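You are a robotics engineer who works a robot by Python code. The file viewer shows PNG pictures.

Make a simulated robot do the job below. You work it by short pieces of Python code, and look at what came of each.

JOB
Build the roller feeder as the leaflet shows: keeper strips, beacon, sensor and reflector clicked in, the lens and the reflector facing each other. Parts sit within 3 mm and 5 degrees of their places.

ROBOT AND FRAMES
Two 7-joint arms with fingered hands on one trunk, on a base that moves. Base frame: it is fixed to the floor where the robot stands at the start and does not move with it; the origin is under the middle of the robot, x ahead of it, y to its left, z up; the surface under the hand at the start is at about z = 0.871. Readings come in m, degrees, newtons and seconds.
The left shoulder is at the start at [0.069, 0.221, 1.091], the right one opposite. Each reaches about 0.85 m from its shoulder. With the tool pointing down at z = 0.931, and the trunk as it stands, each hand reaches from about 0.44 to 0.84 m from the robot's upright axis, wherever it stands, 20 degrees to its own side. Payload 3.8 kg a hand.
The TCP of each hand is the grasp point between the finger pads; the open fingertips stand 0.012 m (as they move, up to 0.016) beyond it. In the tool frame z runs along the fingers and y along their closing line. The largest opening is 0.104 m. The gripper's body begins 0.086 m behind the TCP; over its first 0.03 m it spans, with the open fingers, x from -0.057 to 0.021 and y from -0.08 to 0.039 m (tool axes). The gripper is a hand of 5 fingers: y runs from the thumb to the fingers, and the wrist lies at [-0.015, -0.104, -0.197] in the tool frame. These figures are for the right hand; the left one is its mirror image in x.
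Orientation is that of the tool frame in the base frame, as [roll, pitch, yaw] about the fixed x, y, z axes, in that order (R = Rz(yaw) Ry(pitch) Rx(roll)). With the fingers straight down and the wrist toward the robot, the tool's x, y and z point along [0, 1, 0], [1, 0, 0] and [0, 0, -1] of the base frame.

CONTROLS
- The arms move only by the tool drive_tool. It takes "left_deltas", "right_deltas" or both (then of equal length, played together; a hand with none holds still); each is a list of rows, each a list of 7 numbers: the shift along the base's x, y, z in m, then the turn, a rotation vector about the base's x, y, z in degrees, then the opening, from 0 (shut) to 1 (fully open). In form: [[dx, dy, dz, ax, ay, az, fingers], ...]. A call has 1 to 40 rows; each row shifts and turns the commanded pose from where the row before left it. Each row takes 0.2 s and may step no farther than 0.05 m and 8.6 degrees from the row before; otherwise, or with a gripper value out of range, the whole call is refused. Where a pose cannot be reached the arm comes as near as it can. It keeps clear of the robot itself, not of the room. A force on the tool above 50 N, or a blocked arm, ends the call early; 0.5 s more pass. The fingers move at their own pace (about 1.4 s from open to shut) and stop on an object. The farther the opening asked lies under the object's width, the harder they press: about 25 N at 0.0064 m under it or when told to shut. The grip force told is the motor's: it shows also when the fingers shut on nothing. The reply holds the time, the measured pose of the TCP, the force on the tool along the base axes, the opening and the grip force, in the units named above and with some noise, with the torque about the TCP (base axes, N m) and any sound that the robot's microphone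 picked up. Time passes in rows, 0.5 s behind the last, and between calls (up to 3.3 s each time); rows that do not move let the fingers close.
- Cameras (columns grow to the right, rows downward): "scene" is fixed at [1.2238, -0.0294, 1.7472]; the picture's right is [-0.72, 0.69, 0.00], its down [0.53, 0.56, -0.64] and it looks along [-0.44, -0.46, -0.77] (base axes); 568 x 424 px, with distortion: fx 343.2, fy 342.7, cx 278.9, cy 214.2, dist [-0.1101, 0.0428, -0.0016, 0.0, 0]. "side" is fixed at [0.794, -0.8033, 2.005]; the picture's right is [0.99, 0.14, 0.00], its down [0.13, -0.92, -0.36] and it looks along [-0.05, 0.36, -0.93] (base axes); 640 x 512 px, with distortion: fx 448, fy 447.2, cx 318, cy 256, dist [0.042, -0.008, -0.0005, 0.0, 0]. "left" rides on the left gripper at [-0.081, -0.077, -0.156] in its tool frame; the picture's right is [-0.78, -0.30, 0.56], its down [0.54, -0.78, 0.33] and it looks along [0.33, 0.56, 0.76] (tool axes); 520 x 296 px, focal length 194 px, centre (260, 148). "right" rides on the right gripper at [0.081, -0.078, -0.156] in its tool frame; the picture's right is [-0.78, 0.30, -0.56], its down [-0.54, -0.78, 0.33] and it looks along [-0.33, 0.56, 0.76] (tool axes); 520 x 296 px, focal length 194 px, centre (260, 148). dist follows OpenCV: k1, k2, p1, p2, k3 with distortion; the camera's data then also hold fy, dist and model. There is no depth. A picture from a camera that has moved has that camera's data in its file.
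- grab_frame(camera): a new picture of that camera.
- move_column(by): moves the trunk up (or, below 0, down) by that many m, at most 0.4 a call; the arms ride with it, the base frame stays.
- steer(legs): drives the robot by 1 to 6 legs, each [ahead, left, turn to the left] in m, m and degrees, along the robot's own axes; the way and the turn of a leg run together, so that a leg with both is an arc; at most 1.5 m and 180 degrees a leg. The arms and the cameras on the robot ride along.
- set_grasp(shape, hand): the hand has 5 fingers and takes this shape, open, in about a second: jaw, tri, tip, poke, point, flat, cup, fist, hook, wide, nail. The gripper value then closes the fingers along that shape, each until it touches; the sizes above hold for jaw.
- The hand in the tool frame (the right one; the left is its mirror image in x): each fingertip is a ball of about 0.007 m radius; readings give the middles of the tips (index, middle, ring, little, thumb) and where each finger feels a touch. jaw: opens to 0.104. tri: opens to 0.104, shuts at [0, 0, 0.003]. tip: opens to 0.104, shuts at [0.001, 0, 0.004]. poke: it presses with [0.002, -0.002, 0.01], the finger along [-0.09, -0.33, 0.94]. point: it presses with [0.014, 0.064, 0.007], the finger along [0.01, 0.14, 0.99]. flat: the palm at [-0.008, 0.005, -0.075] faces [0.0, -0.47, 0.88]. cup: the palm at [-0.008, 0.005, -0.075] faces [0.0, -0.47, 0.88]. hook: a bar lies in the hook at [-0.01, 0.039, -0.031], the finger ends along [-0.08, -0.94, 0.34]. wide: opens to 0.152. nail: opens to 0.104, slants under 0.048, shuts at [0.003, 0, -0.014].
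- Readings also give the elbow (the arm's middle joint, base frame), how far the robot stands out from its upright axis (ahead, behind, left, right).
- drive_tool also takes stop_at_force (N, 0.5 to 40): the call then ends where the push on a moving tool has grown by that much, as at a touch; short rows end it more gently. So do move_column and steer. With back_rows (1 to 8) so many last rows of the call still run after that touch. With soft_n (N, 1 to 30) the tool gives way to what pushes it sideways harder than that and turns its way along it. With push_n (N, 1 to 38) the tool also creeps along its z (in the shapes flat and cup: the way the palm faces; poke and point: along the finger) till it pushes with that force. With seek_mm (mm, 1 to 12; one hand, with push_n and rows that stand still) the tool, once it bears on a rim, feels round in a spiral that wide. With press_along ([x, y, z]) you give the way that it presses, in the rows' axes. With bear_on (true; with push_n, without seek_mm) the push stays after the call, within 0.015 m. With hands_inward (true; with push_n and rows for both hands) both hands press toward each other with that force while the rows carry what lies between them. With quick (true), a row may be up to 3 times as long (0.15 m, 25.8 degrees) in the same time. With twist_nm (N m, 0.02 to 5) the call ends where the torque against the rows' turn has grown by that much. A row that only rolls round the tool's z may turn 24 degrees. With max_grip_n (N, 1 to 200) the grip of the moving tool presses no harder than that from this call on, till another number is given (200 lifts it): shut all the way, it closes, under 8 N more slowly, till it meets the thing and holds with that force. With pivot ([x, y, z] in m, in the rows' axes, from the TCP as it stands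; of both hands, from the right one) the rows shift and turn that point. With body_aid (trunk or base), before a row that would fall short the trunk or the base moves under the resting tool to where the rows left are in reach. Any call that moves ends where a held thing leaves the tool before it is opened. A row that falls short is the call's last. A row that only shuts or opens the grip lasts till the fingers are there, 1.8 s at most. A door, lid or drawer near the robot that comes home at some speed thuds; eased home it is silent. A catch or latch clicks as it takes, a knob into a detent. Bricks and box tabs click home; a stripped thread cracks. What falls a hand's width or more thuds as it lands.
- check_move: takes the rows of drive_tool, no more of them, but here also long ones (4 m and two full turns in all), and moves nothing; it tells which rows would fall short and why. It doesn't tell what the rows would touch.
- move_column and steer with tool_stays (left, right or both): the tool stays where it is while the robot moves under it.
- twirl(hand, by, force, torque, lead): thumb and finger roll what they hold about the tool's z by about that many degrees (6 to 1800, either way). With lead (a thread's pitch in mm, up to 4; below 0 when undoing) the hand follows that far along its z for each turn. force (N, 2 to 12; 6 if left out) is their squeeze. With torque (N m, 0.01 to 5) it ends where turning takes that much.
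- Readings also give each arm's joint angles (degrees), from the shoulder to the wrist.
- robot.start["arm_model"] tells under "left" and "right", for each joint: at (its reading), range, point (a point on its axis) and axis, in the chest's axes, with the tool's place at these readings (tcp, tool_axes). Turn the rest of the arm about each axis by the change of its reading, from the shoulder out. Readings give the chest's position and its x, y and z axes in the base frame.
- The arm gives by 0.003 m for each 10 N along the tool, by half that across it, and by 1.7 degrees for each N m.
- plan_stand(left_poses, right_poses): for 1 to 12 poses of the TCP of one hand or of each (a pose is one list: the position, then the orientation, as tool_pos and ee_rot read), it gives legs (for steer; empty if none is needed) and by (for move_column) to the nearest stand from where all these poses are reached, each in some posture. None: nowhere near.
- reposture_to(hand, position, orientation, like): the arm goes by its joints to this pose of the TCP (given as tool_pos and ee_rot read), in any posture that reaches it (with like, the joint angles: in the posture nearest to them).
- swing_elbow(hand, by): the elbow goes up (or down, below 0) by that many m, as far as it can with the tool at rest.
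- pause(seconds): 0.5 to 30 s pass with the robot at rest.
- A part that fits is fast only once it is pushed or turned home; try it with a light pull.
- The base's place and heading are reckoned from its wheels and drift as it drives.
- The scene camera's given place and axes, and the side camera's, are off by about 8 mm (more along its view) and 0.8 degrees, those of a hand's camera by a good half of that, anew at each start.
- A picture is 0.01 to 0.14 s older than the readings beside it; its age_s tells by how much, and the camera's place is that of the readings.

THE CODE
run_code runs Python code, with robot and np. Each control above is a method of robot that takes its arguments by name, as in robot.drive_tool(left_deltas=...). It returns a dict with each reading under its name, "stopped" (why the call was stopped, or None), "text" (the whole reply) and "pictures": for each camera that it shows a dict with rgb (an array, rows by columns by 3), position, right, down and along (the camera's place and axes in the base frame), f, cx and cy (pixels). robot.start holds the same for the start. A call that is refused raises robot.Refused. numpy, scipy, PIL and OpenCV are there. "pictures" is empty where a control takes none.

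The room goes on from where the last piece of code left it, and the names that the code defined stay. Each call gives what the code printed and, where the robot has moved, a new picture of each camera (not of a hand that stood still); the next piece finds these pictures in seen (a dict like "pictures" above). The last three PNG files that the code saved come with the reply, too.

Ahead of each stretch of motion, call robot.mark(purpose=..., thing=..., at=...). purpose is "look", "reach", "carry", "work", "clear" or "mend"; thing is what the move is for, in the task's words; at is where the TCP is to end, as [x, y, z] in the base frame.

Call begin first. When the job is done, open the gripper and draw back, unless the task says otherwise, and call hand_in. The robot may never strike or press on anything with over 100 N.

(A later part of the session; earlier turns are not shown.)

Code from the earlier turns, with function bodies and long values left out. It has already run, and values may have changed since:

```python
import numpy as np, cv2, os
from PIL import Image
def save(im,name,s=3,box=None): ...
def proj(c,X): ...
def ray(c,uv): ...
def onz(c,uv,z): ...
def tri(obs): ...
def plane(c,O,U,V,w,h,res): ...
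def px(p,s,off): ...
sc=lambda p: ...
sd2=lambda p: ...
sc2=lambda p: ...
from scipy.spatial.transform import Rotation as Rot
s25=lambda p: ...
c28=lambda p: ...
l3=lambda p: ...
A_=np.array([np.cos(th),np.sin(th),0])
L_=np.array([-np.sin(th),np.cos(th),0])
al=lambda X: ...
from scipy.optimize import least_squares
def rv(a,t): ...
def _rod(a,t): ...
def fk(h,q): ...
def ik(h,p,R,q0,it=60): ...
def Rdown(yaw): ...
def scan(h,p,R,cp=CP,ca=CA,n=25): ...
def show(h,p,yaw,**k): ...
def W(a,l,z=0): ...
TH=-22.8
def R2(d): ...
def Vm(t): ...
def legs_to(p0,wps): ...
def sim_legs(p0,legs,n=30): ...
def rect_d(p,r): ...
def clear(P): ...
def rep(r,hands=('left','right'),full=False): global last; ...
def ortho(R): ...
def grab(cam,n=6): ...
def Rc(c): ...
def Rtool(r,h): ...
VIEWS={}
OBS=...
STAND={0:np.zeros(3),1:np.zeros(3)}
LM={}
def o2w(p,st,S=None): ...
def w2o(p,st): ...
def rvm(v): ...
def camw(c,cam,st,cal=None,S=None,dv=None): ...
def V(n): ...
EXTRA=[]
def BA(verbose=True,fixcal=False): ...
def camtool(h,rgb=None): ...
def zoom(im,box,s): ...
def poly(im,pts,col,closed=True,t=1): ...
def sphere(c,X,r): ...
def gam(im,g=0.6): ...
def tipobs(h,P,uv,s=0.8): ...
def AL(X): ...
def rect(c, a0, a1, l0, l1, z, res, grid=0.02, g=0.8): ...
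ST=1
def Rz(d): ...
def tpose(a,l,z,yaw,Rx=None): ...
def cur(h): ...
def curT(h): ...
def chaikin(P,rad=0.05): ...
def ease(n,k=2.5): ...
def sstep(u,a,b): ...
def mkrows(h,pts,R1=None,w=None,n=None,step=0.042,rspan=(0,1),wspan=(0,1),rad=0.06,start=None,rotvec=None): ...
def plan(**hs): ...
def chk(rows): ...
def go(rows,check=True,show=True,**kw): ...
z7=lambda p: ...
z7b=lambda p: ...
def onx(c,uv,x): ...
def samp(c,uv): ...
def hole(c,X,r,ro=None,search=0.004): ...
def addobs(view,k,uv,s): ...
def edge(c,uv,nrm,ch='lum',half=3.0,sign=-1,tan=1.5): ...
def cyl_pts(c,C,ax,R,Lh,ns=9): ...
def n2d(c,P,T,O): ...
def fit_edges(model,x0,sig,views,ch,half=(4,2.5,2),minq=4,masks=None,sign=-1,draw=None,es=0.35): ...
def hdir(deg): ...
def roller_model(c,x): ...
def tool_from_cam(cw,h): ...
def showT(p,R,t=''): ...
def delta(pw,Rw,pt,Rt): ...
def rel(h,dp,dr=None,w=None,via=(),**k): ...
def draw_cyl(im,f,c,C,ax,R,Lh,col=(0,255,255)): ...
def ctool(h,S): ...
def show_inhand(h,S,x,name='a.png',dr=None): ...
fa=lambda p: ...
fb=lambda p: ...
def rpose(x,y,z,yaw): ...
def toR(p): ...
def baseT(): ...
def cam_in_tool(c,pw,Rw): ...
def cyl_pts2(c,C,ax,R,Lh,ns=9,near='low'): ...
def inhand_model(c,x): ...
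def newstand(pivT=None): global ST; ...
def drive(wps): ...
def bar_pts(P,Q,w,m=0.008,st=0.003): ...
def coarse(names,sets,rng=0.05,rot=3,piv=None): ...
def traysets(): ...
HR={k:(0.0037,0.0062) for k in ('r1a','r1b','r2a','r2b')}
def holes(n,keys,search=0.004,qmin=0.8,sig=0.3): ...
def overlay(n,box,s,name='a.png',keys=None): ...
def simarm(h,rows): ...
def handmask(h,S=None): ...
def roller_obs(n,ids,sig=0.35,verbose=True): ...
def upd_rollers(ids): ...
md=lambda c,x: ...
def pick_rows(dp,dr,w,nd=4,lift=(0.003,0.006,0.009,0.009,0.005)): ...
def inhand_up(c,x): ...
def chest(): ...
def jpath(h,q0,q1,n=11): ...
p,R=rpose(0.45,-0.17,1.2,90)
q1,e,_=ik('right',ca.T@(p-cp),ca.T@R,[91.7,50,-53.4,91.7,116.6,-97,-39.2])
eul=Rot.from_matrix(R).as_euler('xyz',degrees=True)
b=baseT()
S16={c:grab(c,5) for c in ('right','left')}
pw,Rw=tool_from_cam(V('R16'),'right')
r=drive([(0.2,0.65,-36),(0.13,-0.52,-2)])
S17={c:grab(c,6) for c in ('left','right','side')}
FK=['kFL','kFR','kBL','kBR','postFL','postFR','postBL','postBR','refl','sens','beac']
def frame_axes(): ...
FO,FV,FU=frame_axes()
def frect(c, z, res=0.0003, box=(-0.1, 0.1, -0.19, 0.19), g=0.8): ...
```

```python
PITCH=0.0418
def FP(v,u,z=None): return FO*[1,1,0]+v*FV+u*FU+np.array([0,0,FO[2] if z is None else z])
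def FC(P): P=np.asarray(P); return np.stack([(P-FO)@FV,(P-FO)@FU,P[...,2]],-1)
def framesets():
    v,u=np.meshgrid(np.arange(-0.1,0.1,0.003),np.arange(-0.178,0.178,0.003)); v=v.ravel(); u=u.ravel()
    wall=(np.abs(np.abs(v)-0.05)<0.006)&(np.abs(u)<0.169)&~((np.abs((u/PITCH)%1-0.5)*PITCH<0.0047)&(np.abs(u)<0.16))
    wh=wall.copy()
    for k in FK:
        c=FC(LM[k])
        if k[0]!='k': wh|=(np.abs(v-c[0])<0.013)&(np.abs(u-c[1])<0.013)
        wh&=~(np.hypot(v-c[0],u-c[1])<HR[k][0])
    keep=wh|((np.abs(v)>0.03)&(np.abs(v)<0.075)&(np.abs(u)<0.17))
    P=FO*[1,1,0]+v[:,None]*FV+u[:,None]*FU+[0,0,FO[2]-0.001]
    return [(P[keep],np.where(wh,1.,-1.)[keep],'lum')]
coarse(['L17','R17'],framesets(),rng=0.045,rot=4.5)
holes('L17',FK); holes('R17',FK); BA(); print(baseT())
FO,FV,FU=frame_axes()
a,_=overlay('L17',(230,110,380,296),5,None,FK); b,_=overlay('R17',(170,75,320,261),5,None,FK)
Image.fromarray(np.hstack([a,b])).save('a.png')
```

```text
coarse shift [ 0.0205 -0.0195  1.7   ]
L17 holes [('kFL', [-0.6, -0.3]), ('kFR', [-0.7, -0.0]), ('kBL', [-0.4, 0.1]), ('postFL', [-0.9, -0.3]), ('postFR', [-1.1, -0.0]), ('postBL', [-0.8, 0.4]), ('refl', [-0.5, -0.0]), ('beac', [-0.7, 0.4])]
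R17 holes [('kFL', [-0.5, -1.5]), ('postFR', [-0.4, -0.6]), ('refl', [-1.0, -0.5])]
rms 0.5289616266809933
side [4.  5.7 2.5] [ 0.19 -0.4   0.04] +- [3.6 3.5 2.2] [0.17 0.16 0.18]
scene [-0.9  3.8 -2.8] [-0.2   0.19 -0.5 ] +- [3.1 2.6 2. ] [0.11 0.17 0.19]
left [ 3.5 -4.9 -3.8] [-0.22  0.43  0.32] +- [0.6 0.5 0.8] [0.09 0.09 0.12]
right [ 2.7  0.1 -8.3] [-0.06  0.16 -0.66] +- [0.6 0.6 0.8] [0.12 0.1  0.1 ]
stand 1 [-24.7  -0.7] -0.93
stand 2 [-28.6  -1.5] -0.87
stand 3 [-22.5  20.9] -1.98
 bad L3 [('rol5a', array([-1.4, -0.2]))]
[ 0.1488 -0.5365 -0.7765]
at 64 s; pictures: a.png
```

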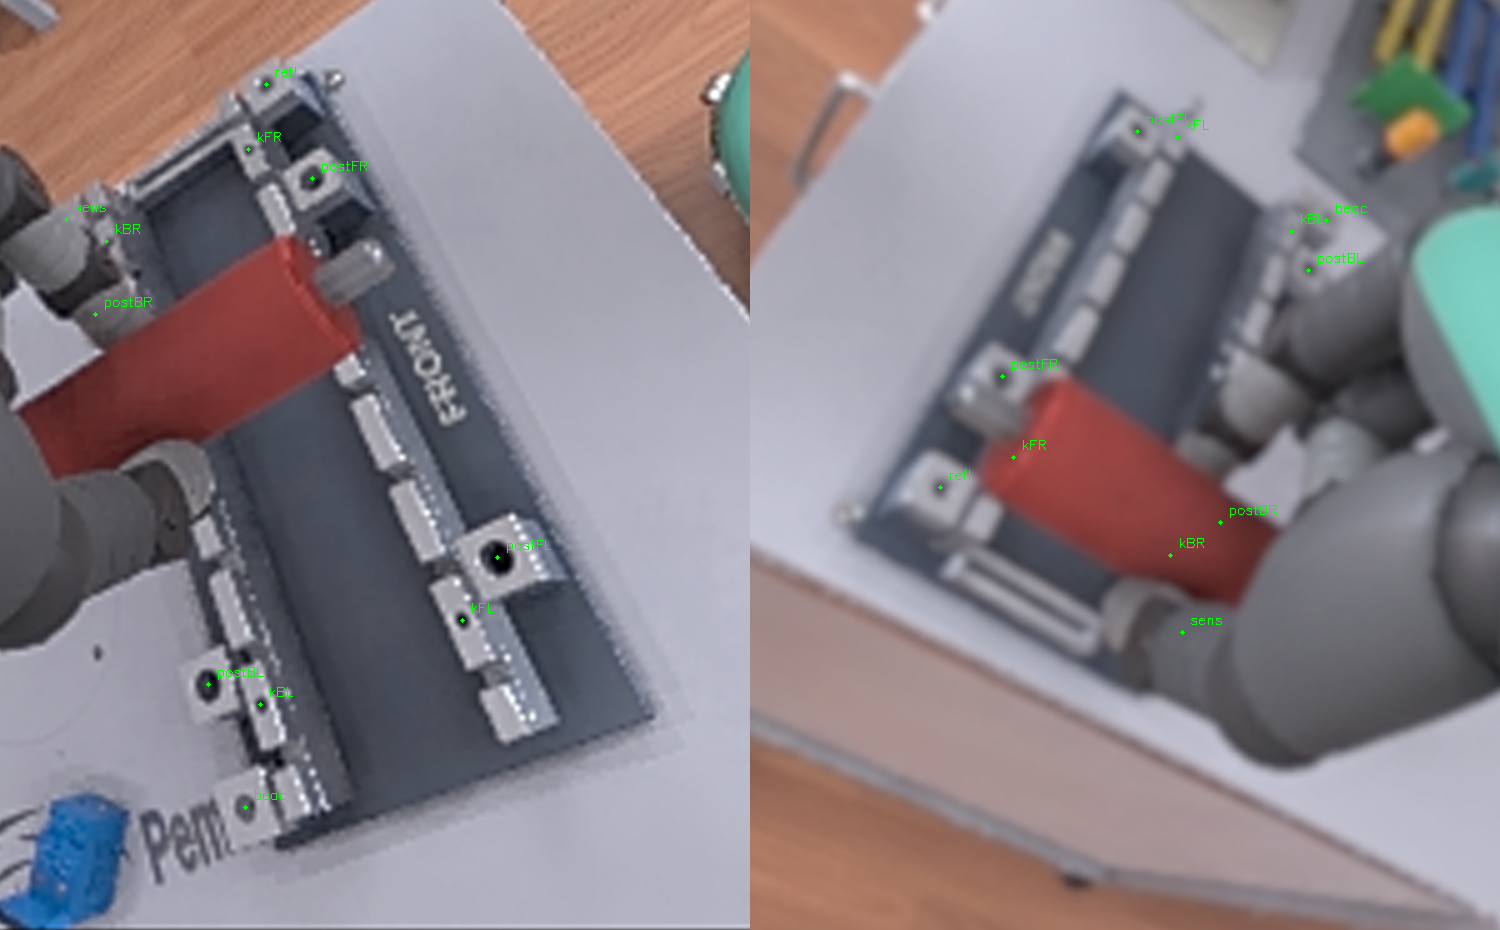

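```python
EXTRA.append((lambda *P:(np.array([p[2] for p in P])-np.mean([p[2] for p in P]))/0.00015,[('l',k) for k in FK[:4]]))
EXTRA.append((lambda *P:(np.array([p[2] for p in P])-np.mean([p[2] for p in P]))/0.00015,[('l',k) for k in FK[4:8]]))
EXTRA.append((lambda *P:(np.array([p[2] for p in P])-np.mean([p[2] for p in P]))/0.0003,[('l',k) for k in FK[8:]]))
EXTRA.append((lambda *P:(np.array([p[2] for p in P])-np.mean([p[2] for p in P]))/0.0003,[('l',f'rol{i}{e}') for i in (1,2,4,5,6,8) for e in 'ab']))
BA(); FO,FV,FU=frame_axes(); upd_rollers([1,2,4,5,6,8])
for k in FK: print(k,FC(LM[k]))
def fyaw(): return np.degrees(np.arctan2(FV[1],FV[0]))
def slot_u(i): return (4.5-i)*PITCH
def to_odom(pw,Rw): return w2o(pw,ST),Rz(-np.degrees(STAND[ST][2]))@Rw
HOLD={'left':np.array([0.0008,-0.0008,0.0068]),'right':np.array([-0.001,0.001,0.003])}
def roller_target(h,i,zc):
    R=Rdown(fyaw()+(-90 if h=='left' else 90)); return FP(0,slot_u(i),zc)-R@HOLD[h],R
p,R=to_odom(*roller_target('left',4,FO[2]+0.022))
robot.mark(purpose='carry',thing='red roller',at=list(p-[0,0,0.028]))
rows=plan(left=dict(pts=[p+[0,0,0.08],p],R1=R,rspan=(0,0.7),rad=0.1)); simarm('left',rows['left'])
r=go(rows); print(AL(o2w(r['left_elbow'],ST)))
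S18=grab('left',6); VIEWS['L18']=(S18,'left',ST); holes('L18',FK)
overlay('L18',(200,70,420,296),6,'a.png',FK);
```

```text
rms 0.5274344727781684
side [3.8 6.4 2.2] [ 0.22 -0.4   0.03] +- [3.6 3.5 2.1] [0.16 0.16 0.18]
scene [-1.1  2.6 -2.8] [-0.26  0.2  -0.51] +- [3.  2.3 2. ] [0.1  0.17 0.19]
left [ 3.5 -5.  -3.8] [-0.23  0.44  0.35] +- [0.5 0.5 0.8] [0.08 0.09 0.11]
right [ 2.8 -0.  -8.4] [-0.09  0.15 -0.65] +- [0.6 0.6 0.8] [0.11 0.09 0.1 ]
stand 1 [-24.9  -0.7] -0.92
stand 2 [-28.7  -1.6] -0.87
stand 3 [-23.1  20.7] -2.02
 bad L3 [('rol5a', array([-1.4, -0.2]))]
kFL [-0.05    0.1257  0.9286]
kFR [-0.0499 -0.1254  0.9286]
kBL [0.0499 0.1255 0.9286]
kBR [ 0.05   -0.1257  0.9286]
postFL [-0.0739  0.1096  0.9261]
postFR [-0.0739 -0.0896  0.9261]
postBL [0.0739 0.1095 0.9261]
postBR [ 0.0738 -0.0898  0.9261]
refl [-0.074  -0.1573  0.926 ]
sens [ 0.0733 -0.1576  0.926 ]
beac [0.074  0.1593 0.926 ]
 sim left elbow end [ 0.425 -0.169  1.126] min z 1.126 leaflet dist elbow 0.198 forearm 0.13 q [ 73.  36. -66.  77. 101. -75. -57.]
9 rows: every row is in reach
t=66.5 stopped=None
 left: p=[0.4778, -0.6946, 0.9574] rot=[179.9, -0.1, -22.5] F=[0.7, 0.5, -0.7] T=[0.01, -0.01, 0.01] w=0.0213 g=8.7 q=[72.7, 36.6, -65.1, 78.1, 100.8, -75.4, -56.5] el=[0.3352, -0.342, 1.1232]
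 left_touch: [[0.0, 0.0105, 0.0047], None, None, None, [0.0004, -0.014, 0.003]]
 right_touch: [[0.0004, 0.0126, 0.0023], None, None, None, [0.0015, -0.0113, 0.0004]]
 left joints allow a turn about the tool's z of: [80.0, -220.0]
  table left [  0.6838  -0.4463   0.9574 -91.7212]
[ 0.4254 -0.1672  1.1232]
L18 holes [('kFR', [-1.1, 1.3]), ('kBR', [-0.5, 0.9]), ('postFL', [-4.3, -0.2]), ('postFR', [-2.0, 1.5]), ('refl', [-1.5, 1.4])]
at 66 s; pictures: scene, left, side, a.png
```

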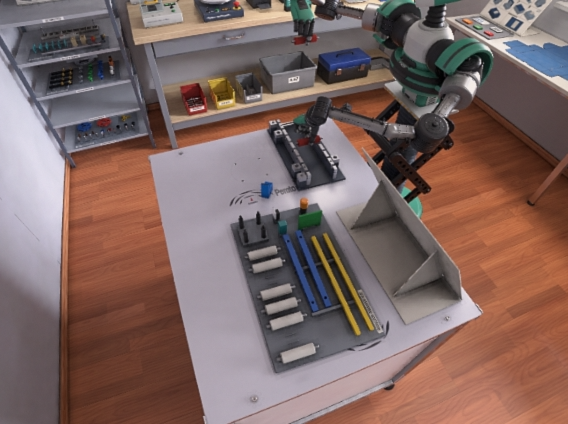

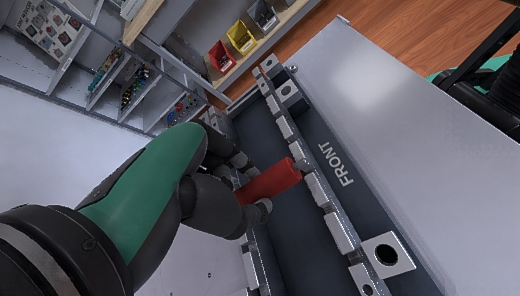

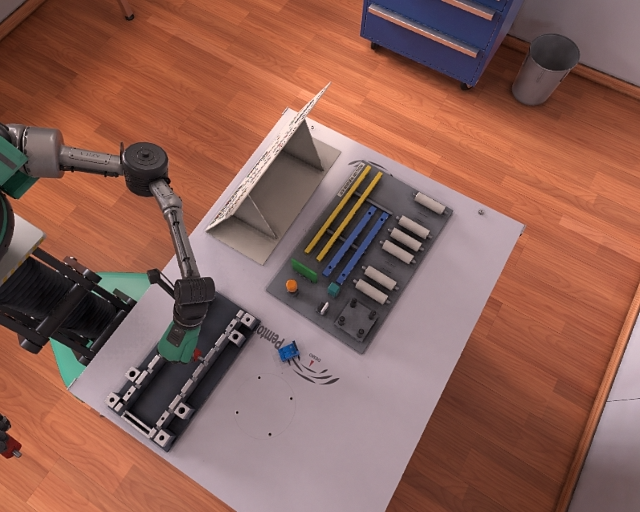

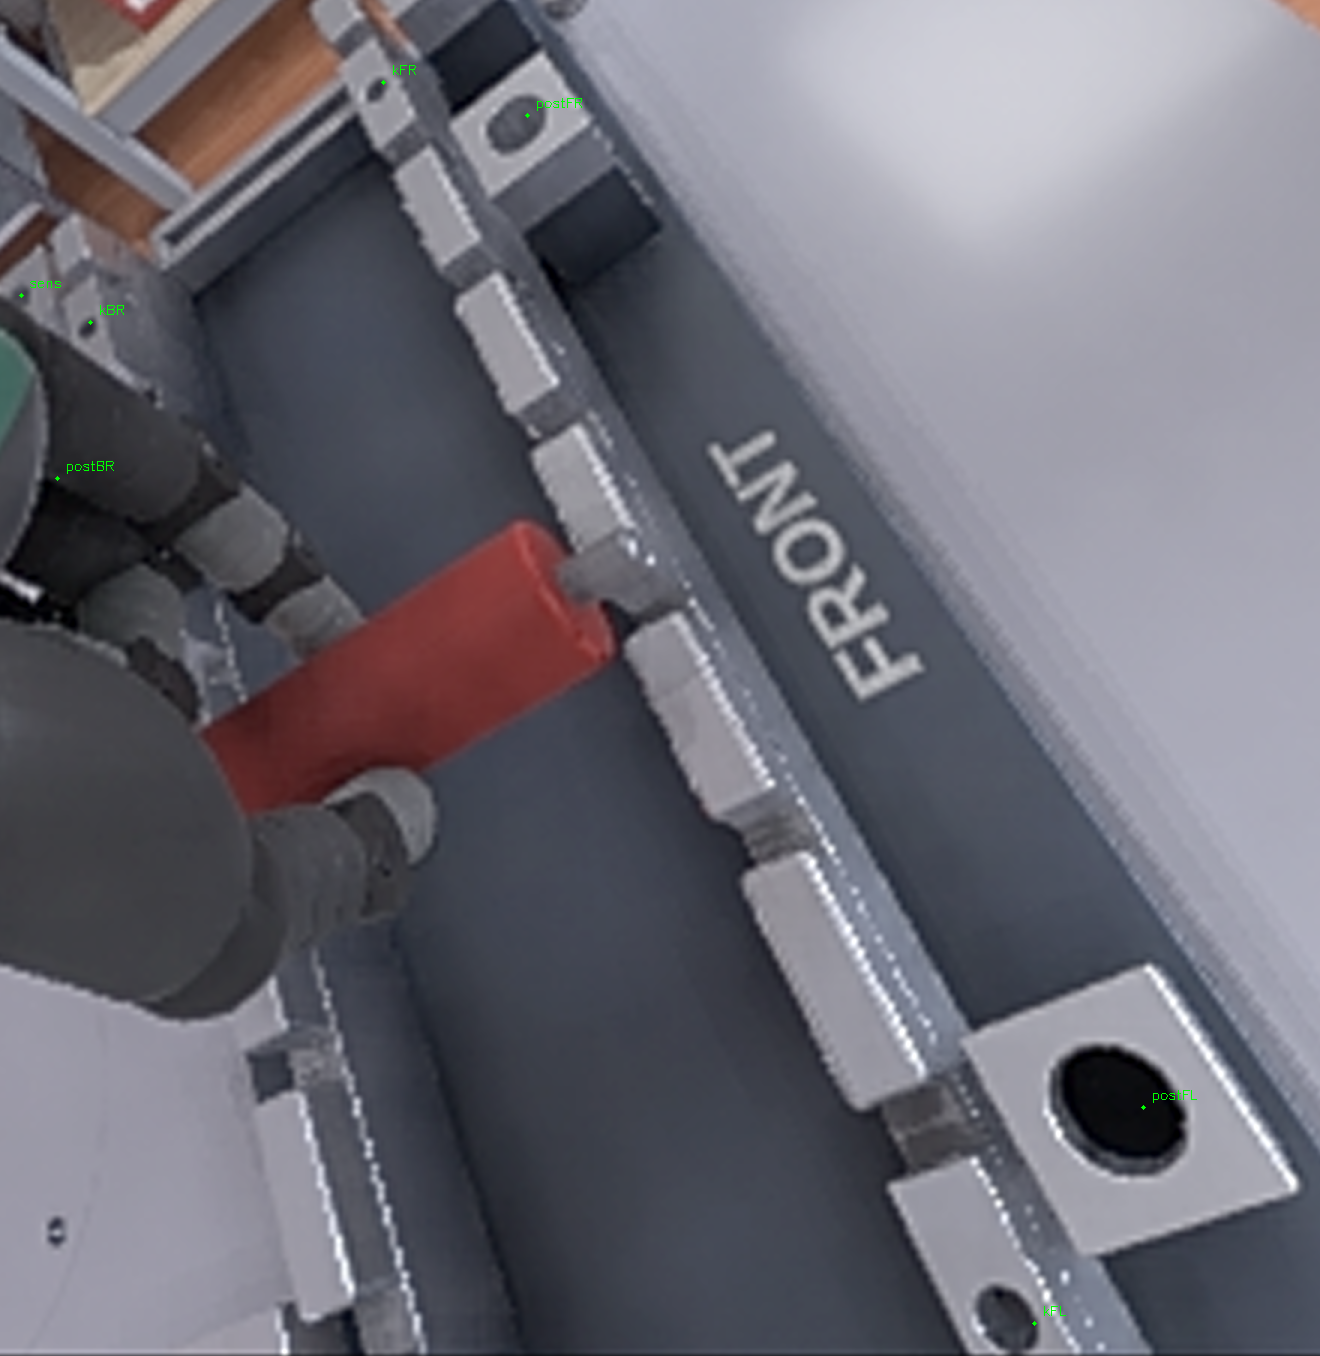

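```python
FM=dict(pitch=0.0419,nw=0.0095,wv=0.05,wt=0.012,end=0.169,dz=0.0025,hs=0.013,sv=0.074,rp=0.0066,rs=0.005,rk=0.003,uPL=0.1096,uPR=-0.0897,uS=-0.1575,uB=0.1593)
SKIP=set()
def frame_edges(m=None):
    m=m or FM; P=[];T=[];O=[]; ev=np.array([1.,0,0]); eu=np.array([0,1.,0])
    def seg(a,b,o,n):
        a=np.array(a,float);b=np.array(b,float)
        for t in np.linspace(0.18,0.82,n) if n>1 else [0.5]: P.append(a+(b-a)*t);T.append((b-a)/np.linalg.norm(b-a));O.append(o)
    def circ(c,r,n):
        for t in np.arange(n)*2*np.pi/n: d=np.array([np.cos(t),np.sin(t),0]); P.append(np.array(c)+r*d);T.append(np.array([-d[1],d[0],0]));O.append(-d)
    def rectg(v0,v1,u0,u1,z,nu,nv):
        seg([v0,u0,z],[v0,u1,z],-ev,nu);seg([v1,u0,z],[v1,u1,z],ev,nu);seg([v0,u0,z],[v1,u0,z],-eu,nv);seg([v0,u1,z],[v1,u1,z],eu,nv)
    ns=(np.arange(8)-3.5)*m['pitch']; lo=np.r_[-m['end'],ns+m['nw']/2]; hi=np.r_[ns-m['nw']/2,m['end']]
    for s,nm_ in((-1,'F'),(1,'B')):
        if 'wall'+nm_ in SKIP: continue
        for a,b in zip(lo,hi): rectg(s*m['wv']-m['wt']/2,s*m['wv']+m['wt']/2,a,b,0,3,2)
        for u in(-3,3): circ([s*m['wv'],u*m['pitch'],0],m['rk'],6)
    for k,(s,u,r) in dict(postFL=(-1,'uPL','rp'),postFR=(-1,'uPR','rp'),postBL=(1,'uPL','rp'),postBR=(1,'uPR','rp'),refl=(-1,'uS','rs'),sens=(1,'uS','rs'),beac=(1,'uB','rs')).items():
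        v=s*m['sv']
        if k+'top' not in SKIP: rectg(v-m['hs'],v+m['hs'],m[u]-m['hs'],m[u]+m['hs'],-m['dz'],4,4)
        if k not in SKIP: circ([v,m[u],-m['dz']],m[r],10)
    B=np.array([FV,FU,[0,0,1]]); return FO+np.array(P)@B,np.array(T)@B,np.array(O)@B
def fpts(m=None):
    m=m or FM; p=3*m['pitch']; w=m['wv']; s=m['sv']; z=FO[2]-m['dz']
    return dict(kFL=FP(-w,p),kFR=FP(-w,-p),kBL=FP(w,p),kBR=FP(w,-p),postFL=FP(-s,m['uPL'],z),postFR=FP(-s,m['uPR'],z),postBL=FP(s,m['uPL'],z),postBR=FP(s,m['uPR'],z),refl=FP(-s,m['uS'],z),sens=FP(s,m['uS'],z),beac=FP(s,m['uB'],z))
def movecam(c,d,piv):
    R=rvm(d[3:]); e=dict(c); e['position']=piv+R@(c['position']-piv)+d[:3]; e['right'],e['down'],e['along']=(R@Rc(c)).T; return e
def mask_of(h,extra=()):
    hm=handmask(h) if h else (lambda uv:np.ones(len(uv),bool)); m=np.zeros((512,640),np.uint8)
    for pts in extra: cv2.fillConvexPoly(m,cv2.convexHull(np.clip(np.asarray(pts),-2000,2000).astype(np.int32)),1)
    m=cv2.dilate(m,np.ones((7,7),np.uint8))
    return lambda uv:hm(uv)&(m[np.clip(uv[:,1].astype(int),0,511),np.clip(uv[:,0].astype(int),0,639)]==0)
def boxpts(lo,hi): return np.array([[x,y,z] for x in(lo[0],hi[0]) for y in(lo[1],hi[1]) for z in(lo[2],hi[2])])
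def heldroller(h): return [proj(camtool(h),boxpts([-.056,-.013,-.006],[.056,.013,.018]))]
def fit_cams(cs,masks,keys=(),sp=0.003,sr=0.25,half=(5,3,2),minq=7,edges=None,ch='lum'):
    edges=edges or frame_edges
    piv=[c['position']+0.2*c['along'] for c in cs]; n=len(cs); sig=np.r_[np.tile([sp]*3+[np.radians(sr)]*3,n),[0.001]*len(keys)]; z=np.zeros(len(sig))
    un=lambda z:((z*sig)[:6*n].reshape(n,6),dict(FM,**{k:FM[k]+v for k,v in zip(keys,(z*sig)[6*n:])}))
    E0=edges(FM)
    for hf in half:
        d,m=un(z); E=edges(m); M=[]
        for c,di,pv,mk in zip(cs,d,piv,masks):
            cc=movecam(c,di,pv); uv,nr=n2d(cc,*E); off,q=edge(cc,uv,nr,ch,hf,-1,tan=1.0); ok=(q>minq)&((E[0]-cc['position'])@cc['along']>0.05)
            if mk: ok&=mk(uv)
            M.append((uv+nr*off[:,None],nr,ok))
        def res(z):
            d,m=un(z); P=(edges(m) if keys else E0)[0]
            return np.concatenate([(((proj(movecam(c,di,pv),P[ok])-e[ok])*nr[ok]).sum(1)/0.5) for c,di,pv,(e,nr,ok) in zip(cs,d,piv,M)]+[z])
        s=least_squares(res,z,loss='cauchy',f_scale=1.5); z=s.x
    d,m=un(z); rr=s.fun[:-len(z)]*0.5; sd=(np.sqrt(np.diag(np.linalg.inv(s.jac.T@s.jac)))*sig)
    print('edge fit n',[int(x[2].sum()) for x in M],'med',np.median(np.abs(rr)).round(2),'inl',(np.abs(rr)<1).mean().round(2),'shift mm',(AL(d[:,:3])*1e3).round(1).tolist(),'rot',np.degrees(d[:,3:]).round(2).tolist(),'sd',(sd[:3]*1e3).round(2))
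    return [movecam(c,di,pv) for c,di,pv in zip(cs,d,piv)],m,M
names=['L17','L18','R17','side']
cs,m,M=fit_cams([V(n) for n in names],[mask_of('left',heldroller('left'))]*2+[mask_of('right',heldroller('right')),None],keys=['nw','wt','end','dz','hs','sv','rp','rs','rk','uPL','uPR','uS','uB','pitch'])
print({k:round(v,5) for k,v in m.items()})
def draw_edges(im,f,c,E,M=None):
    P,T,O=E; ok=(P-c['position'])@c['along']>0.05
    for a,b in zip(f(proj(c,(P-0.001*T)[ok])),f(proj(c,(P+0.001*T)[ok]))): poly(im,[a,b],(0,255,0),False)
    if M is not None:
        for p in f(M[0][M[2]]): cv2.circle(im,(int(p[0]),int(p[1])),1,(255,0,255),-1)
im,f=zoom(gam(S18['rgb'],0.7),(220,50,420,296),5.5); draw_edges(im,f,cs[1],frame_edges(m),M[1]); Image.fromarray(im).save('a.png')
```

```text
edge fit n [210, 179, 115, 374] med 0.14 inl 1.0 shift mm [[-1.1, 0.4, 1.7], [-3.3, 1.5, 2.4], [0.3, 0.4, 0.6], [1.8, 2.0, 4.0]] rot [[0.01, -0.11, -0.03], [-0.2, -0.32, 0.0], [-0.0, 0.08, -0.09], [-0.07, 0.06, 0.08]] sd [0.92 0.97 0.98]
{'pitch': np.float64(0.042), 'nw': np.float64(0.0094), 'wv': 0.05, 'wt': np.float64(0.01206), 'end': np.float64(0.16968), 'dz': np.float64(0.00172), 'hs': np.float64(0.01308), 'sv': np.float64(0.07418), 'rp': np.float64(0.00696), 'rs': np.float64(0.00487), 'rk': np.float64(0.00293), 'uPL': np.float64(0.11006), 'uPR': np.float64(-0.09), 'uS': np.float64(-0.15782), 'uB': np.float64(0.15975)}
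at 66 s; pictures: a.png
```

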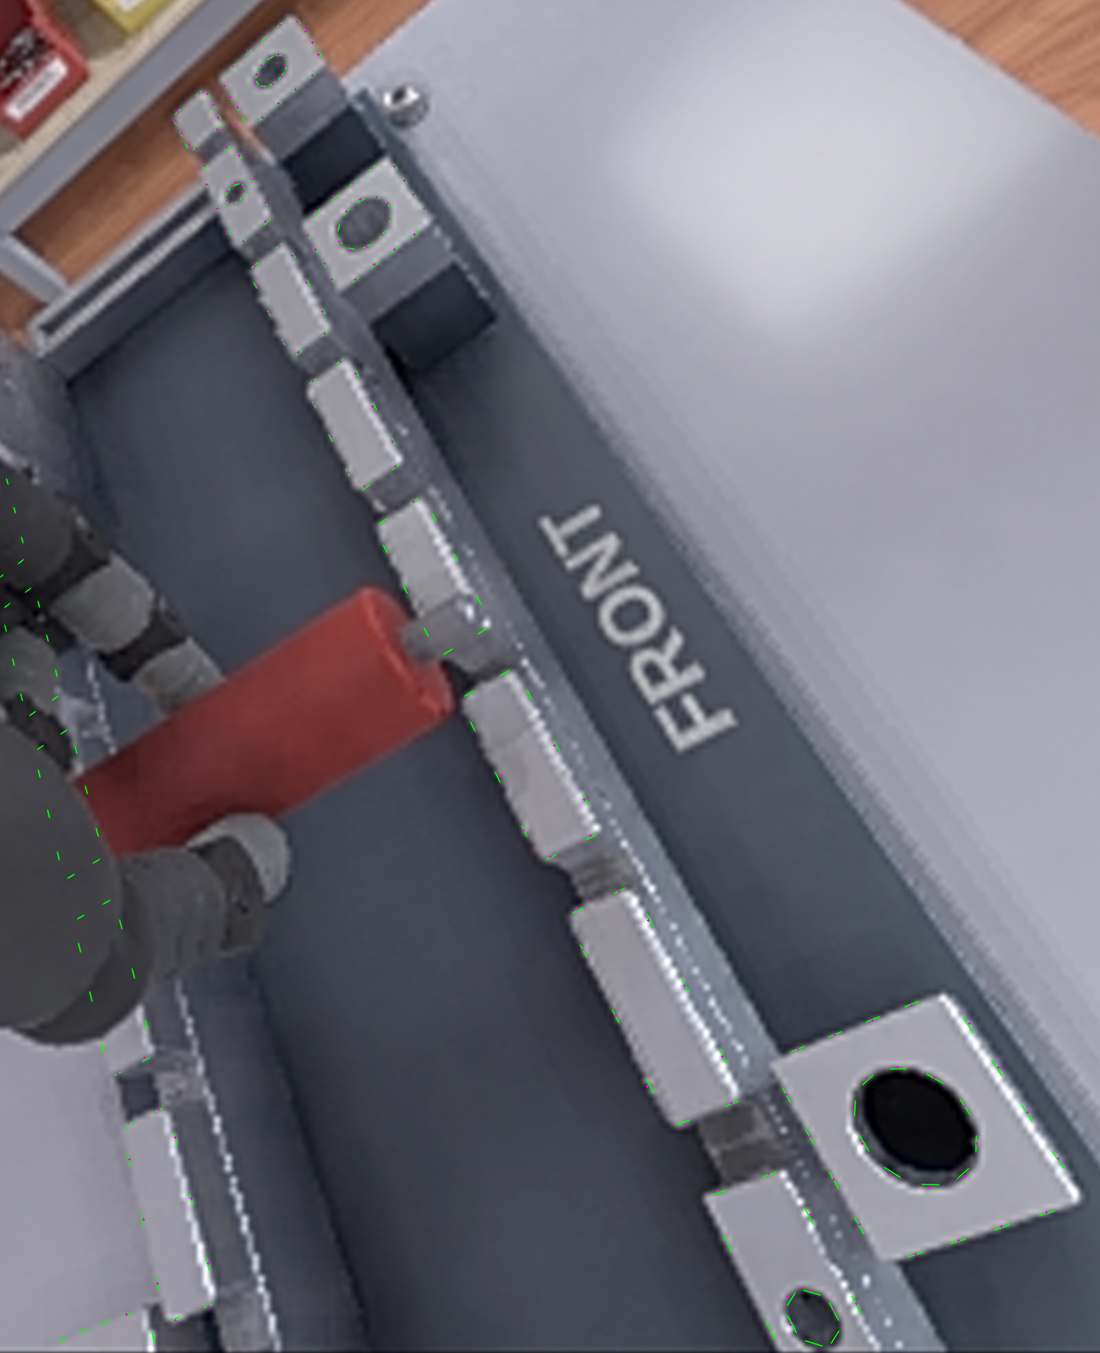

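```python
FM.update(pitch=0.042,nw=0.0094,wt=0.012,end=0.17,dz=0.002,hs=0.013,sv=0.074,rp=0.0069,rs=0.0049,rk=0.003,uPL=0.110,uPR=-0.090,uS=-0.158,uB=0.160); PITCH=0.042
FLOC=np.array([FC(fpts()[k])-[0,0,FO[2]] for k in FK])
def procr(P):
    P=np.array(P); a=FLOC[:,:2]-FLOC[:,:2].mean(0); b=P[:,:2]-P[:,:2].mean(0)
    t=np.arctan2((a[:,0]*b[:,1]-a[:,1]*b[:,0]).sum(),(a*b).sum()); R=Rz(np.degrees(t)); O=P.mean(0)-R@FLOC.mean(0); return O,R
def rigid(*P):
    O,R=procr(P); return ((np.array(P)-(O+FLOC@R.T))/0.0001).ravel()
EXTRA[:]=[EXTRA[3],(rigid,[('l',k) for k in FK])]
def upd_frame():
    global FO,FV,FU
    FO,R=procr([LM[k] for k in FK]); FV,FU=R[:,0],R[:,1]
def frame_obs(names,masks,sig=0.3,**k):
    cs,m,M=fit_cams([V(n) for n in names],masks,**k); pts=fpts()
    for n,c,mk in zip(names,cs,masks):
        OBS[:]=[o for o in OBS if not(o[0]==n and o[1] in FK)]
        for key in FK:
            uv=proj(c,pts[key]); h,w=c['rgb'].shape[:2]
            if (pts[key]-c['position'])@c['along']>0.05 and -20<uv[0,0]<w+20 and -20<uv[0,1]<h+20: addobs(n,key,uv[0],sig)
    return cs
mL=mask_of('left',heldroller('left')); mR=mask_of('right',heldroller('right'))
cs=frame_obs(['L17','L18','R17','side','scene'],[mL,mL,mR,None,None])
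BA(); upd_frame(); print(AL(FO),fyaw()-TH)
def fixF(n,mask,**k):
    c=fit_cams([V(n)],[mask],**k)[0][0]; pw,Rw=tool_from_cam(c,VIEWS[n][1]); showF(pw,Rw,'tool'); return c,pw,Rw
def showF(p,R,t=''):
    y=R[:,1]; z=R[:,2]; print(t,'v,u,z-top',np.round((FC(p)-[0,0,FO[2]])*1e3,1),'yaw',round(np.degrees(np.arctan2(y@FU,y@FV)),2),'lean v,u',np.round(np.degrees([z@FV,z@FU]),2))
c,pw,Rw=fixF('L18',mL)
xs=fit_edges(inhand_model,[0,-0.001,0.0065,0,0],[.003,.002,.001,3,2],[ctool('left',S18)],'red',minq=6); print(xs)
print('roller',(FC(pw+Rw@xs[0][:3])-[0,0,FO[2]])*1e3, 'want u',slot_u(4))
```

```text
edge fit n [209, 179, 116, 375, 360] med 0.15 inl 0.99 shift mm [[-0.7, 0.5, 1.7], [-3.3, 1.5, 2.2], [0.3, 0.7, 0.2], [0.2, 2.3, 4.7], [-0.2, 0.3, 0.5]] rot [[0.03, -0.03, -0.01], [-0.3, -0.36, -0.01], [-0.03, 0.05, -0.07], [-0.13, -0.03, 0.09], [0.04, 0.05, 0.06]] sd [0.83 0.88 0.72]
rms 0.5155421295144068
side [ 3.9  6.1 -0. ] [ 0.2  -0.4   0.05] +- [3.5 3.4 1.4] [0.16 0.16 0.18]
scene [-1.4  2.5 -3.7] [-0.26  0.21 -0.45] +- [3.  2.3 1.9] [0.1  0.16 0.18]
left [ 4.1 -5.3 -4.5] [-0.24  0.32  0.47] +- [0.5 0.5 0.7] [0.08 0.08 0.1 ]
right [ 3.  -0.3 -8.6] [-0.17  0.16 -0.6 ] +- [0.6 0.6 0.8] [0.1  0.09 0.1 ]
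stand 1 [-24.5  -0.9] -0.9
stand 2 [-28.   -1.7] -0.83
stand 3 [-25.2  21.5] -2.05
 bad L3 [('rol5a', array([-1.4, -0.2]))]
[ 0.6842 -0.4684  0.9275] -1.9902206788924524
edge fit n [179] med 0.16 inl 0.99 shift mm [[-0.2, 0.1, -0.2]] rot [[-0.2, -0.21, -0.01]] sd [0.12 0.1  0.2 ]
tool v,u,z-top [-3.6 22.5 29.6] yaw -89.79 lean v,u [ 0.38 -0.07]
(array([-0.0003, -0.0009,  0.0061,  0.2003,  1.6946]), array([0.0002, 0.0004, 0.0008, 0.9703, 1.8319]), (0.07, 26))
roller [-3.8373 23.4318 23.542 ] want u 0.021
at 66 s; pictures: none, as the robot has not moved
```

```python
def lower_rows(dp,dr,w=0,fast=0.008,slow=0.004,nslow=4):
    "sideways correction in the first two rows, then straight down"
    D=-dp[2]; zs=[0.001,0.003]; rest=D-0.004-slow*nslow
    if rest>0: n=int(np.ceil(rest/fast)); zs+=[rest/n]*n+[slow]*nslow
    else: n=int(np.ceil((D-0.004)/slow)); zs+=[(D-0.004)/n]*n
    return np.array([[dp[0]*f,dp[1]*f,-z,*(np.array(dr)*f),w] for z,f in zip(zs,[0.6,0.4]+[0]*40)])
HOLD['left']=xs[0][:3]
dp,dr=delta(pw,Rw,*roller_target('left',4,FO[2]-0.018)); print(dp,dr)
r=go({'left':lower_rows(dp,dr*0.7)},check=False,stop_at_force=3)
S19=grab('left',5); VIEWS['L19']=(S19,'left',ST)
c,pw,Rw=fixF('L19',mL)
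xs=fit_edges(inhand_model,[*HOLD['left'],0,0],[.003,.002,.001,3,2],[ctool('left',S19)],'red',minq=6); print(xs)
print('roller',(FC(pw+Rw@xs[0][:3])-[0,0,FO[2]])*1e3)
save(gam(S19['rgb'],0.6),'a.png',6,(200,110,360,260))
```

```text
[ 0.0026 -0.0037 -0.0415] [ 0.2158  0.3264 -0.2055]
t=69.2 stopped=stopped in row 9 (left hand): the force on the tool changed by as much as was asked; the commanded pose now lies on the row's line, as far along as the tool got
 left: p=[0.4814, -0.6988, 0.9221] rot=[179.9, 0.1, -22.9] F=[0.6, 0.0, 1.3] T=[0.0, -0.04, 0.0] w=0.0194 g=9.2 q=[69.8, 34.5, -65.5, 74.3, 99.5, -73.6, -60.2] el=[0.3313, -0.3512, 1.1113]
 left_touch: [[0.0, 0.0117, 0.0038], None, None, None, [0.0002, -0.0131, 0.0031]]
 right_touch: [[0.0003, 0.0117, 0.0016], None, None, None, [0.0006, -0.0122, -0.0003]]
 left joints allow a turn about the tool's z of: [60.0, -230.0]
 stopped in row 9 (left hand): the force on the tool changed by as much as was asked; the commanded pose now lies on the row's line, as far along as the tool got
  table left [  0.6864  -0.449    0.9221 -92.154 ]
edge fit n [184] med 0.18 inl 0.97 shift mm [[-0.1, 1.1, -1.2]] rot [[0.13, -0.06, 0.01]] sd [0.07 0.07 0.15]
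tool v,u,z-top [ 1.7 20.4 -6. ] yaw -90.25 lean v,u [0.12 0.01]
(array([ 0.004 , -0.0006,  0.0055, -0.3184, -0.2582]), array([0.0004, 0.0005, 0.0009, 0.8966, 1.662 ]), (0.11, 24))
roller [  5.7471  21.048  -11.5178]
at 69 s; pictures: scene, left, side, a.png
```

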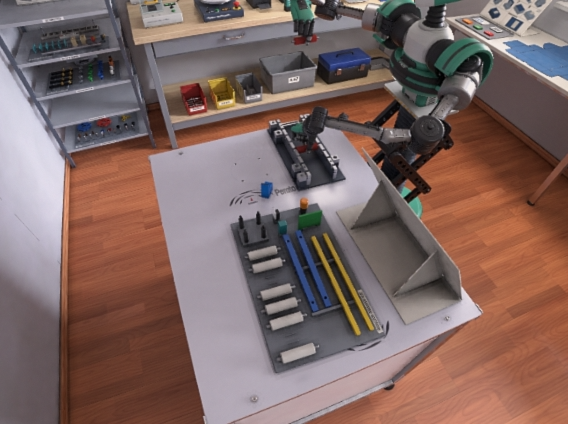

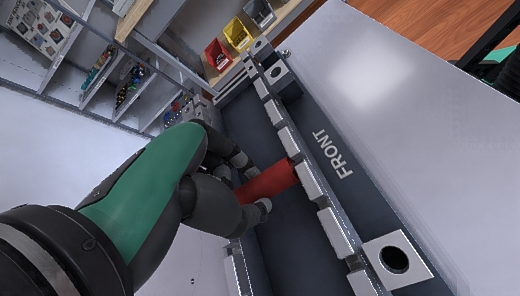

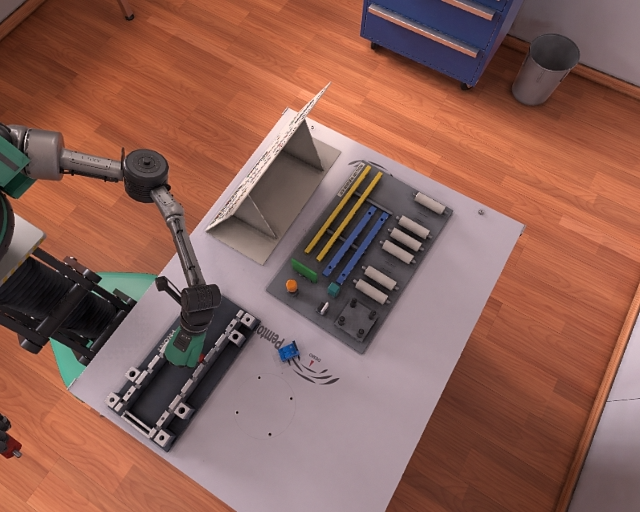

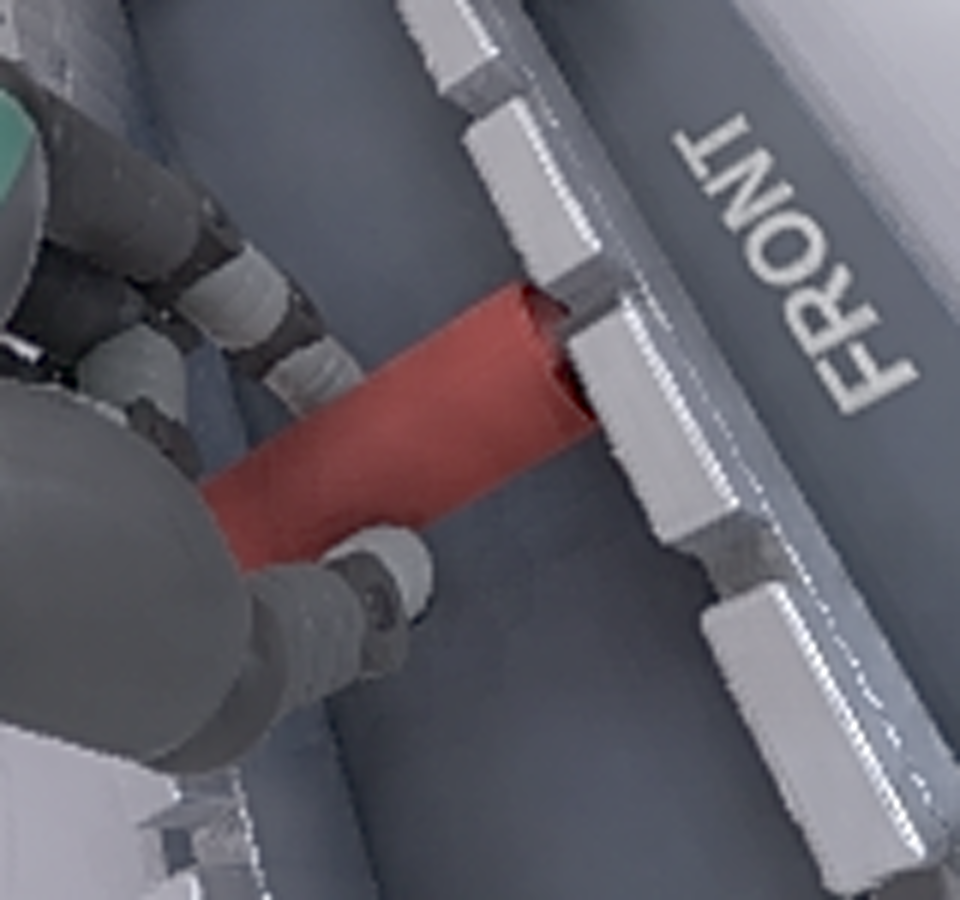

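```python
def clear_path(h,turn=True):
    p0,_=cur(h); s=1 if h=='left' else -1; p,R=rpose(0.45,s*0.17,1.2,0)
    return dict(pts=[p0+[0,0,0.11],p],R1=R,rspan=(0.17,1),rad=0.07)
robot.mark(purpose='clear',thing='red roller',at=list(cur('left')[0]+[0,0,0.03]))
r=go({'left':[[0,0,0,0,0,0,0.30],[0,0,0.004,0,0,0,0.30],[0,0,0.010,0,0,0,0.30],[0,0,0.016,0,0,0,0.30]]},check=False,show=False)
p,R=to_odom(*roller_target('right',7,FO[2]+0.020))
robot.mark(purpose='carry',thing='second red roller',at=list(p-[0,0,0.032]))
lp=clear_path('left'); lp['rspan']=(0.05,1); lp['pts'][0]=cur('left')[0]+[0,0,0.07]
rows=plan(left=lp,right=dict(pts=[p+[0,0,0.09],p],R1=R,rspan=(0,0.7),rad=0.1))
r=go(rows)
S20={c:grab(c,6) for c in ('right','left')}; VIEWS['R20']=(S20['right'],'right',ST); VIEWS['L20']=(S20['left'],'left',ST)
c,pw,Rw=fixF('R20',mR)
dr_=[]
for md_ in (inhand_model,inhand_up):
    xs=fit_edges(md_,[0,0.001,0.003,0,0],[.003,.002,.001,3,2],[ctool('right',S20['right'])],'red',minq=5); print(xs)
im,f=zoom(gam(S20['right']['rgb'],0.65),(140,80,320,260),6); draw_edges(im,f,c,frame_edges())
x=xs[0]; ax=np.array([1,np.tan(np.radians(x[3])),np.tan(np.radians(x[4]))]); draw_cyl(im,f,camtool('right'),x[:3],ax,0.0129,0.0423); draw_cyl(im,f,camtool('right'),x[:3],ax,0.004,0.055,(255,255,0))
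Image.fromarray(im).save('a.png')
```

```text
t=71.3 stopped=None
 right_touch: [[0.0, 0.012, 0.0009], None, None, None, [0.0009, -0.0123, 0.0]]
 left joints allow a turn about the tool's z of: [70.0, -230.0]
18 rows: every row is in reach
t=75.4 stopped=None
 left: p=[0.4273, -0.5947, 1.1999] rot=[-179.8, 0.3, 68.7] F=[0.1, 0.7, 0.4] T=[-0.01, -0.07, -0.01] w=0.0349 g=0.1 q=[97.8, 54.7, -58.6, 119.1, 74.8, -101.3, 58.0] el=[0.3162, -0.2581, 1.2332]
 right: p=[0.4302, -0.8147, 0.9512] rot=[180.0, -0.1, 157.7] F=[-0.4, -0.6, 0.1] T=[-0.01, 0.01, -0.01] w=0.0199 g=9.4 q=[74.3, 29.2, -68.9, 76.7, 97.6, -70.6, -49.3] el=[0.0909, -1.0077, 1.1233]
 right_touch: [[0.0008, 0.0114, 0.0023], None, None, None, [0.0002, -0.0132, 0.0]]
 left joints allow a turn about the tool's z of: [160.0, -130.0]
 right joints allow a turn about the tool's z of: [210.0, -60.0]
  table left [ 0.599  -0.3708  1.1999 -0.5552]
  table right [ 0.6796 -0.5755  0.9512 88.4458]
edge fit n [248] med 0.25 inl 0.98 shift mm [[1.0, 0.7, -0.6]] rot [[-0.08, -0.08, 0.0]] sd [0.1  0.1  0.21]
tool v,u,z-top [  -1.4 -106.2   23.1] yaw 90.39 lean v,u [0.07 0.03]
(array([-0.0022,  0.0007,  0.002 , -1.9891, -5.6747]), array([0.0003, 0.0006, 0.001 , 1.6111, 2.9178]), (0.14, 24))
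(array([ 0.0015,  0.0004,  0.0013, -0.8597, -3.0668]), array([0.001 , 0.0007, 0.0012, 1.4966, 2.7772]), (0.18, 26))
at 75 s; pictures: scene, right, left, side, a.png
```

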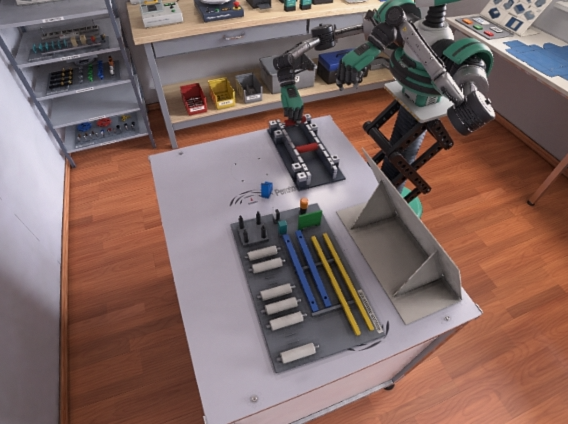

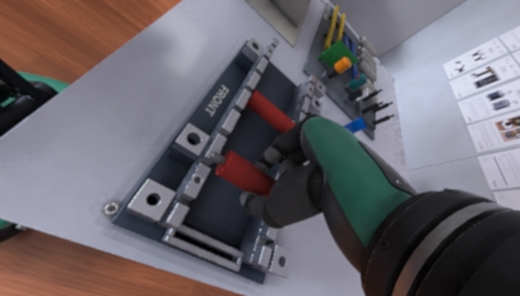

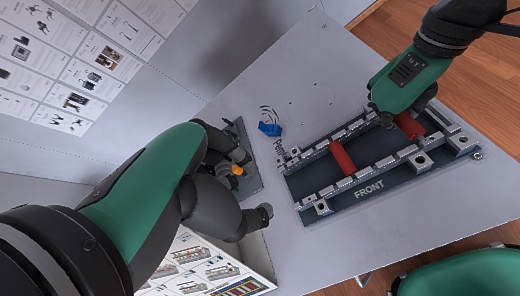

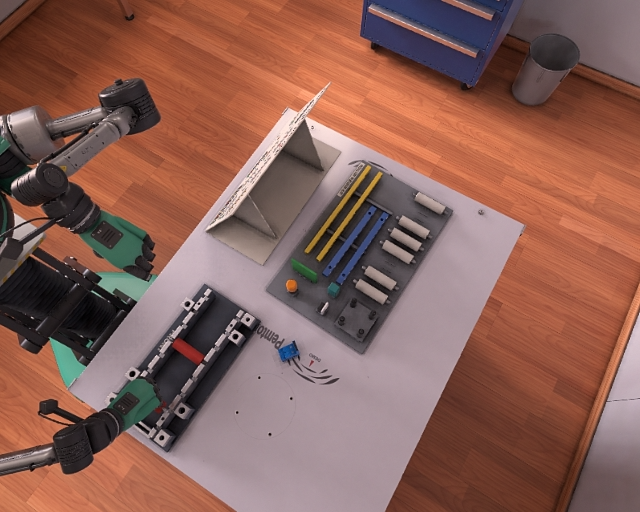

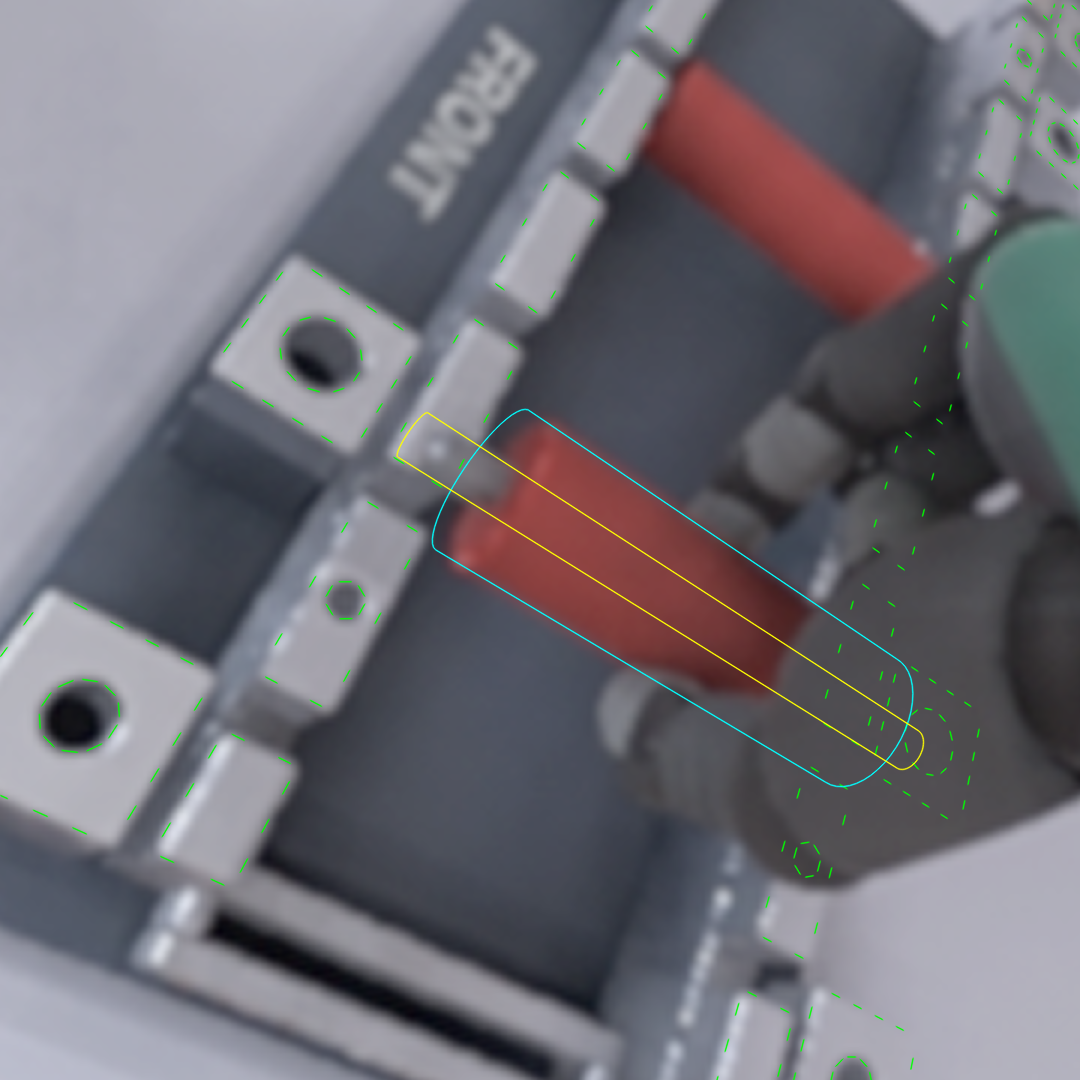

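```python
cs=frame_obs(['R20','L20'],[mR,mask_of('left',[np.array([[365,70],[440,70],[440,140],[365,140]])])])
cR,cL=cs; BA(False); upd_frame()
cR,cL=fit_cams([V('R20'),V('L20')],[mR,mask_of('left',[np.array([[365,70],[440,70],[440,140],[365,140]])])])[0]
pw,Rw=tool_from_cam(cR,'right'); showF(pw,Rw)
def frol(c,x,near='low'):
    ax=FV+np.tan(np.radians(x[3]))*FU+np.array([0,0,np.tan(np.radians(x[4]))]); return cyl_pts2(c,FP(x[0],x[1],FO[2]+x[2]),ax,0.0129,0.0423,ns=15,near=near)
x0=np.r_[FC(pw+Rw@[-0.003,0.001,0.003])-[0,0,FO[2]],0,0]
dr_=[]
x,sd,q=fit_edges(frol,x0,[.003,.003,.003,3,4],[cR,cL],'red',minq=5,draw=dr_); print(x0,x,sd,q)
x4,sd,q=fit_edges(frol,[0,0.021,-0.012,0,0],[.003,.003,.003,3,4],[cR,cL],'red',minq=5); print('seated one',x4,sd,q)
ims=[]
for c,b,s in ((cR,(195,130,295,220),7),(cL,(380,95,440,149),35/3)):
    im,f=zoom(gam(c['rgb'],0.65),b,s); ax=FV+np.tan(np.radians(x[3]))*FU+np.array([0,0,np.tan(np.radians(x[4]))])
    draw_cyl(im,f,c,FP(x[0],x[1],FO[2]+x[2]),ax,0.0129,0.0423); draw_cyl(im,f,c,FP(x[0],x[1],FO[2]+x[2]),ax,0.004,0.054,(255,255,0)); ims.append(im[:629])
Image.fromarray(np.hstack(ims)).save('a.png')
```

```text
edge fit n [248, 260] med 0.19 inl 0.99 shift mm [[1.0, 0.7, -0.6], [-0.9, -0.9, -0.6]] rot [[-0.08, -0.08, 0.0], [0.03, 0.04, 0.03]] sd [0.1  0.1  0.21]
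edge fit n [248, 260] med 0.19 inl 0.99 shift mm [[-0.0, 0.1, -0.1], [-0.1, -0.3, -0.0]] rot [[-0.04, -0.07, -0.01], [0.04, -0.02, 0.02]] sd [0.1  0.1  0.21]
 v,u,z-top [  -1.6 -106.4   23.2] yaw 90.4 lean v,u [0.07 0.05]
[ 0.0014 -0.1054  0.0202  0.      0.    ] [ 0.0008 -0.1068  0.0232  0.5095 -2.8418] [0.0002 0.0001 0.0003 0.3941 0.7814] (0.14, 49)
seated one [ 0.0037  0.0209 -0.0112 -0.1349 -0.7832] [0.0004 0.0001 0.0002 0.3723 0.519 ] (0.13, 77)
at 75 s; pictures: a.png
```

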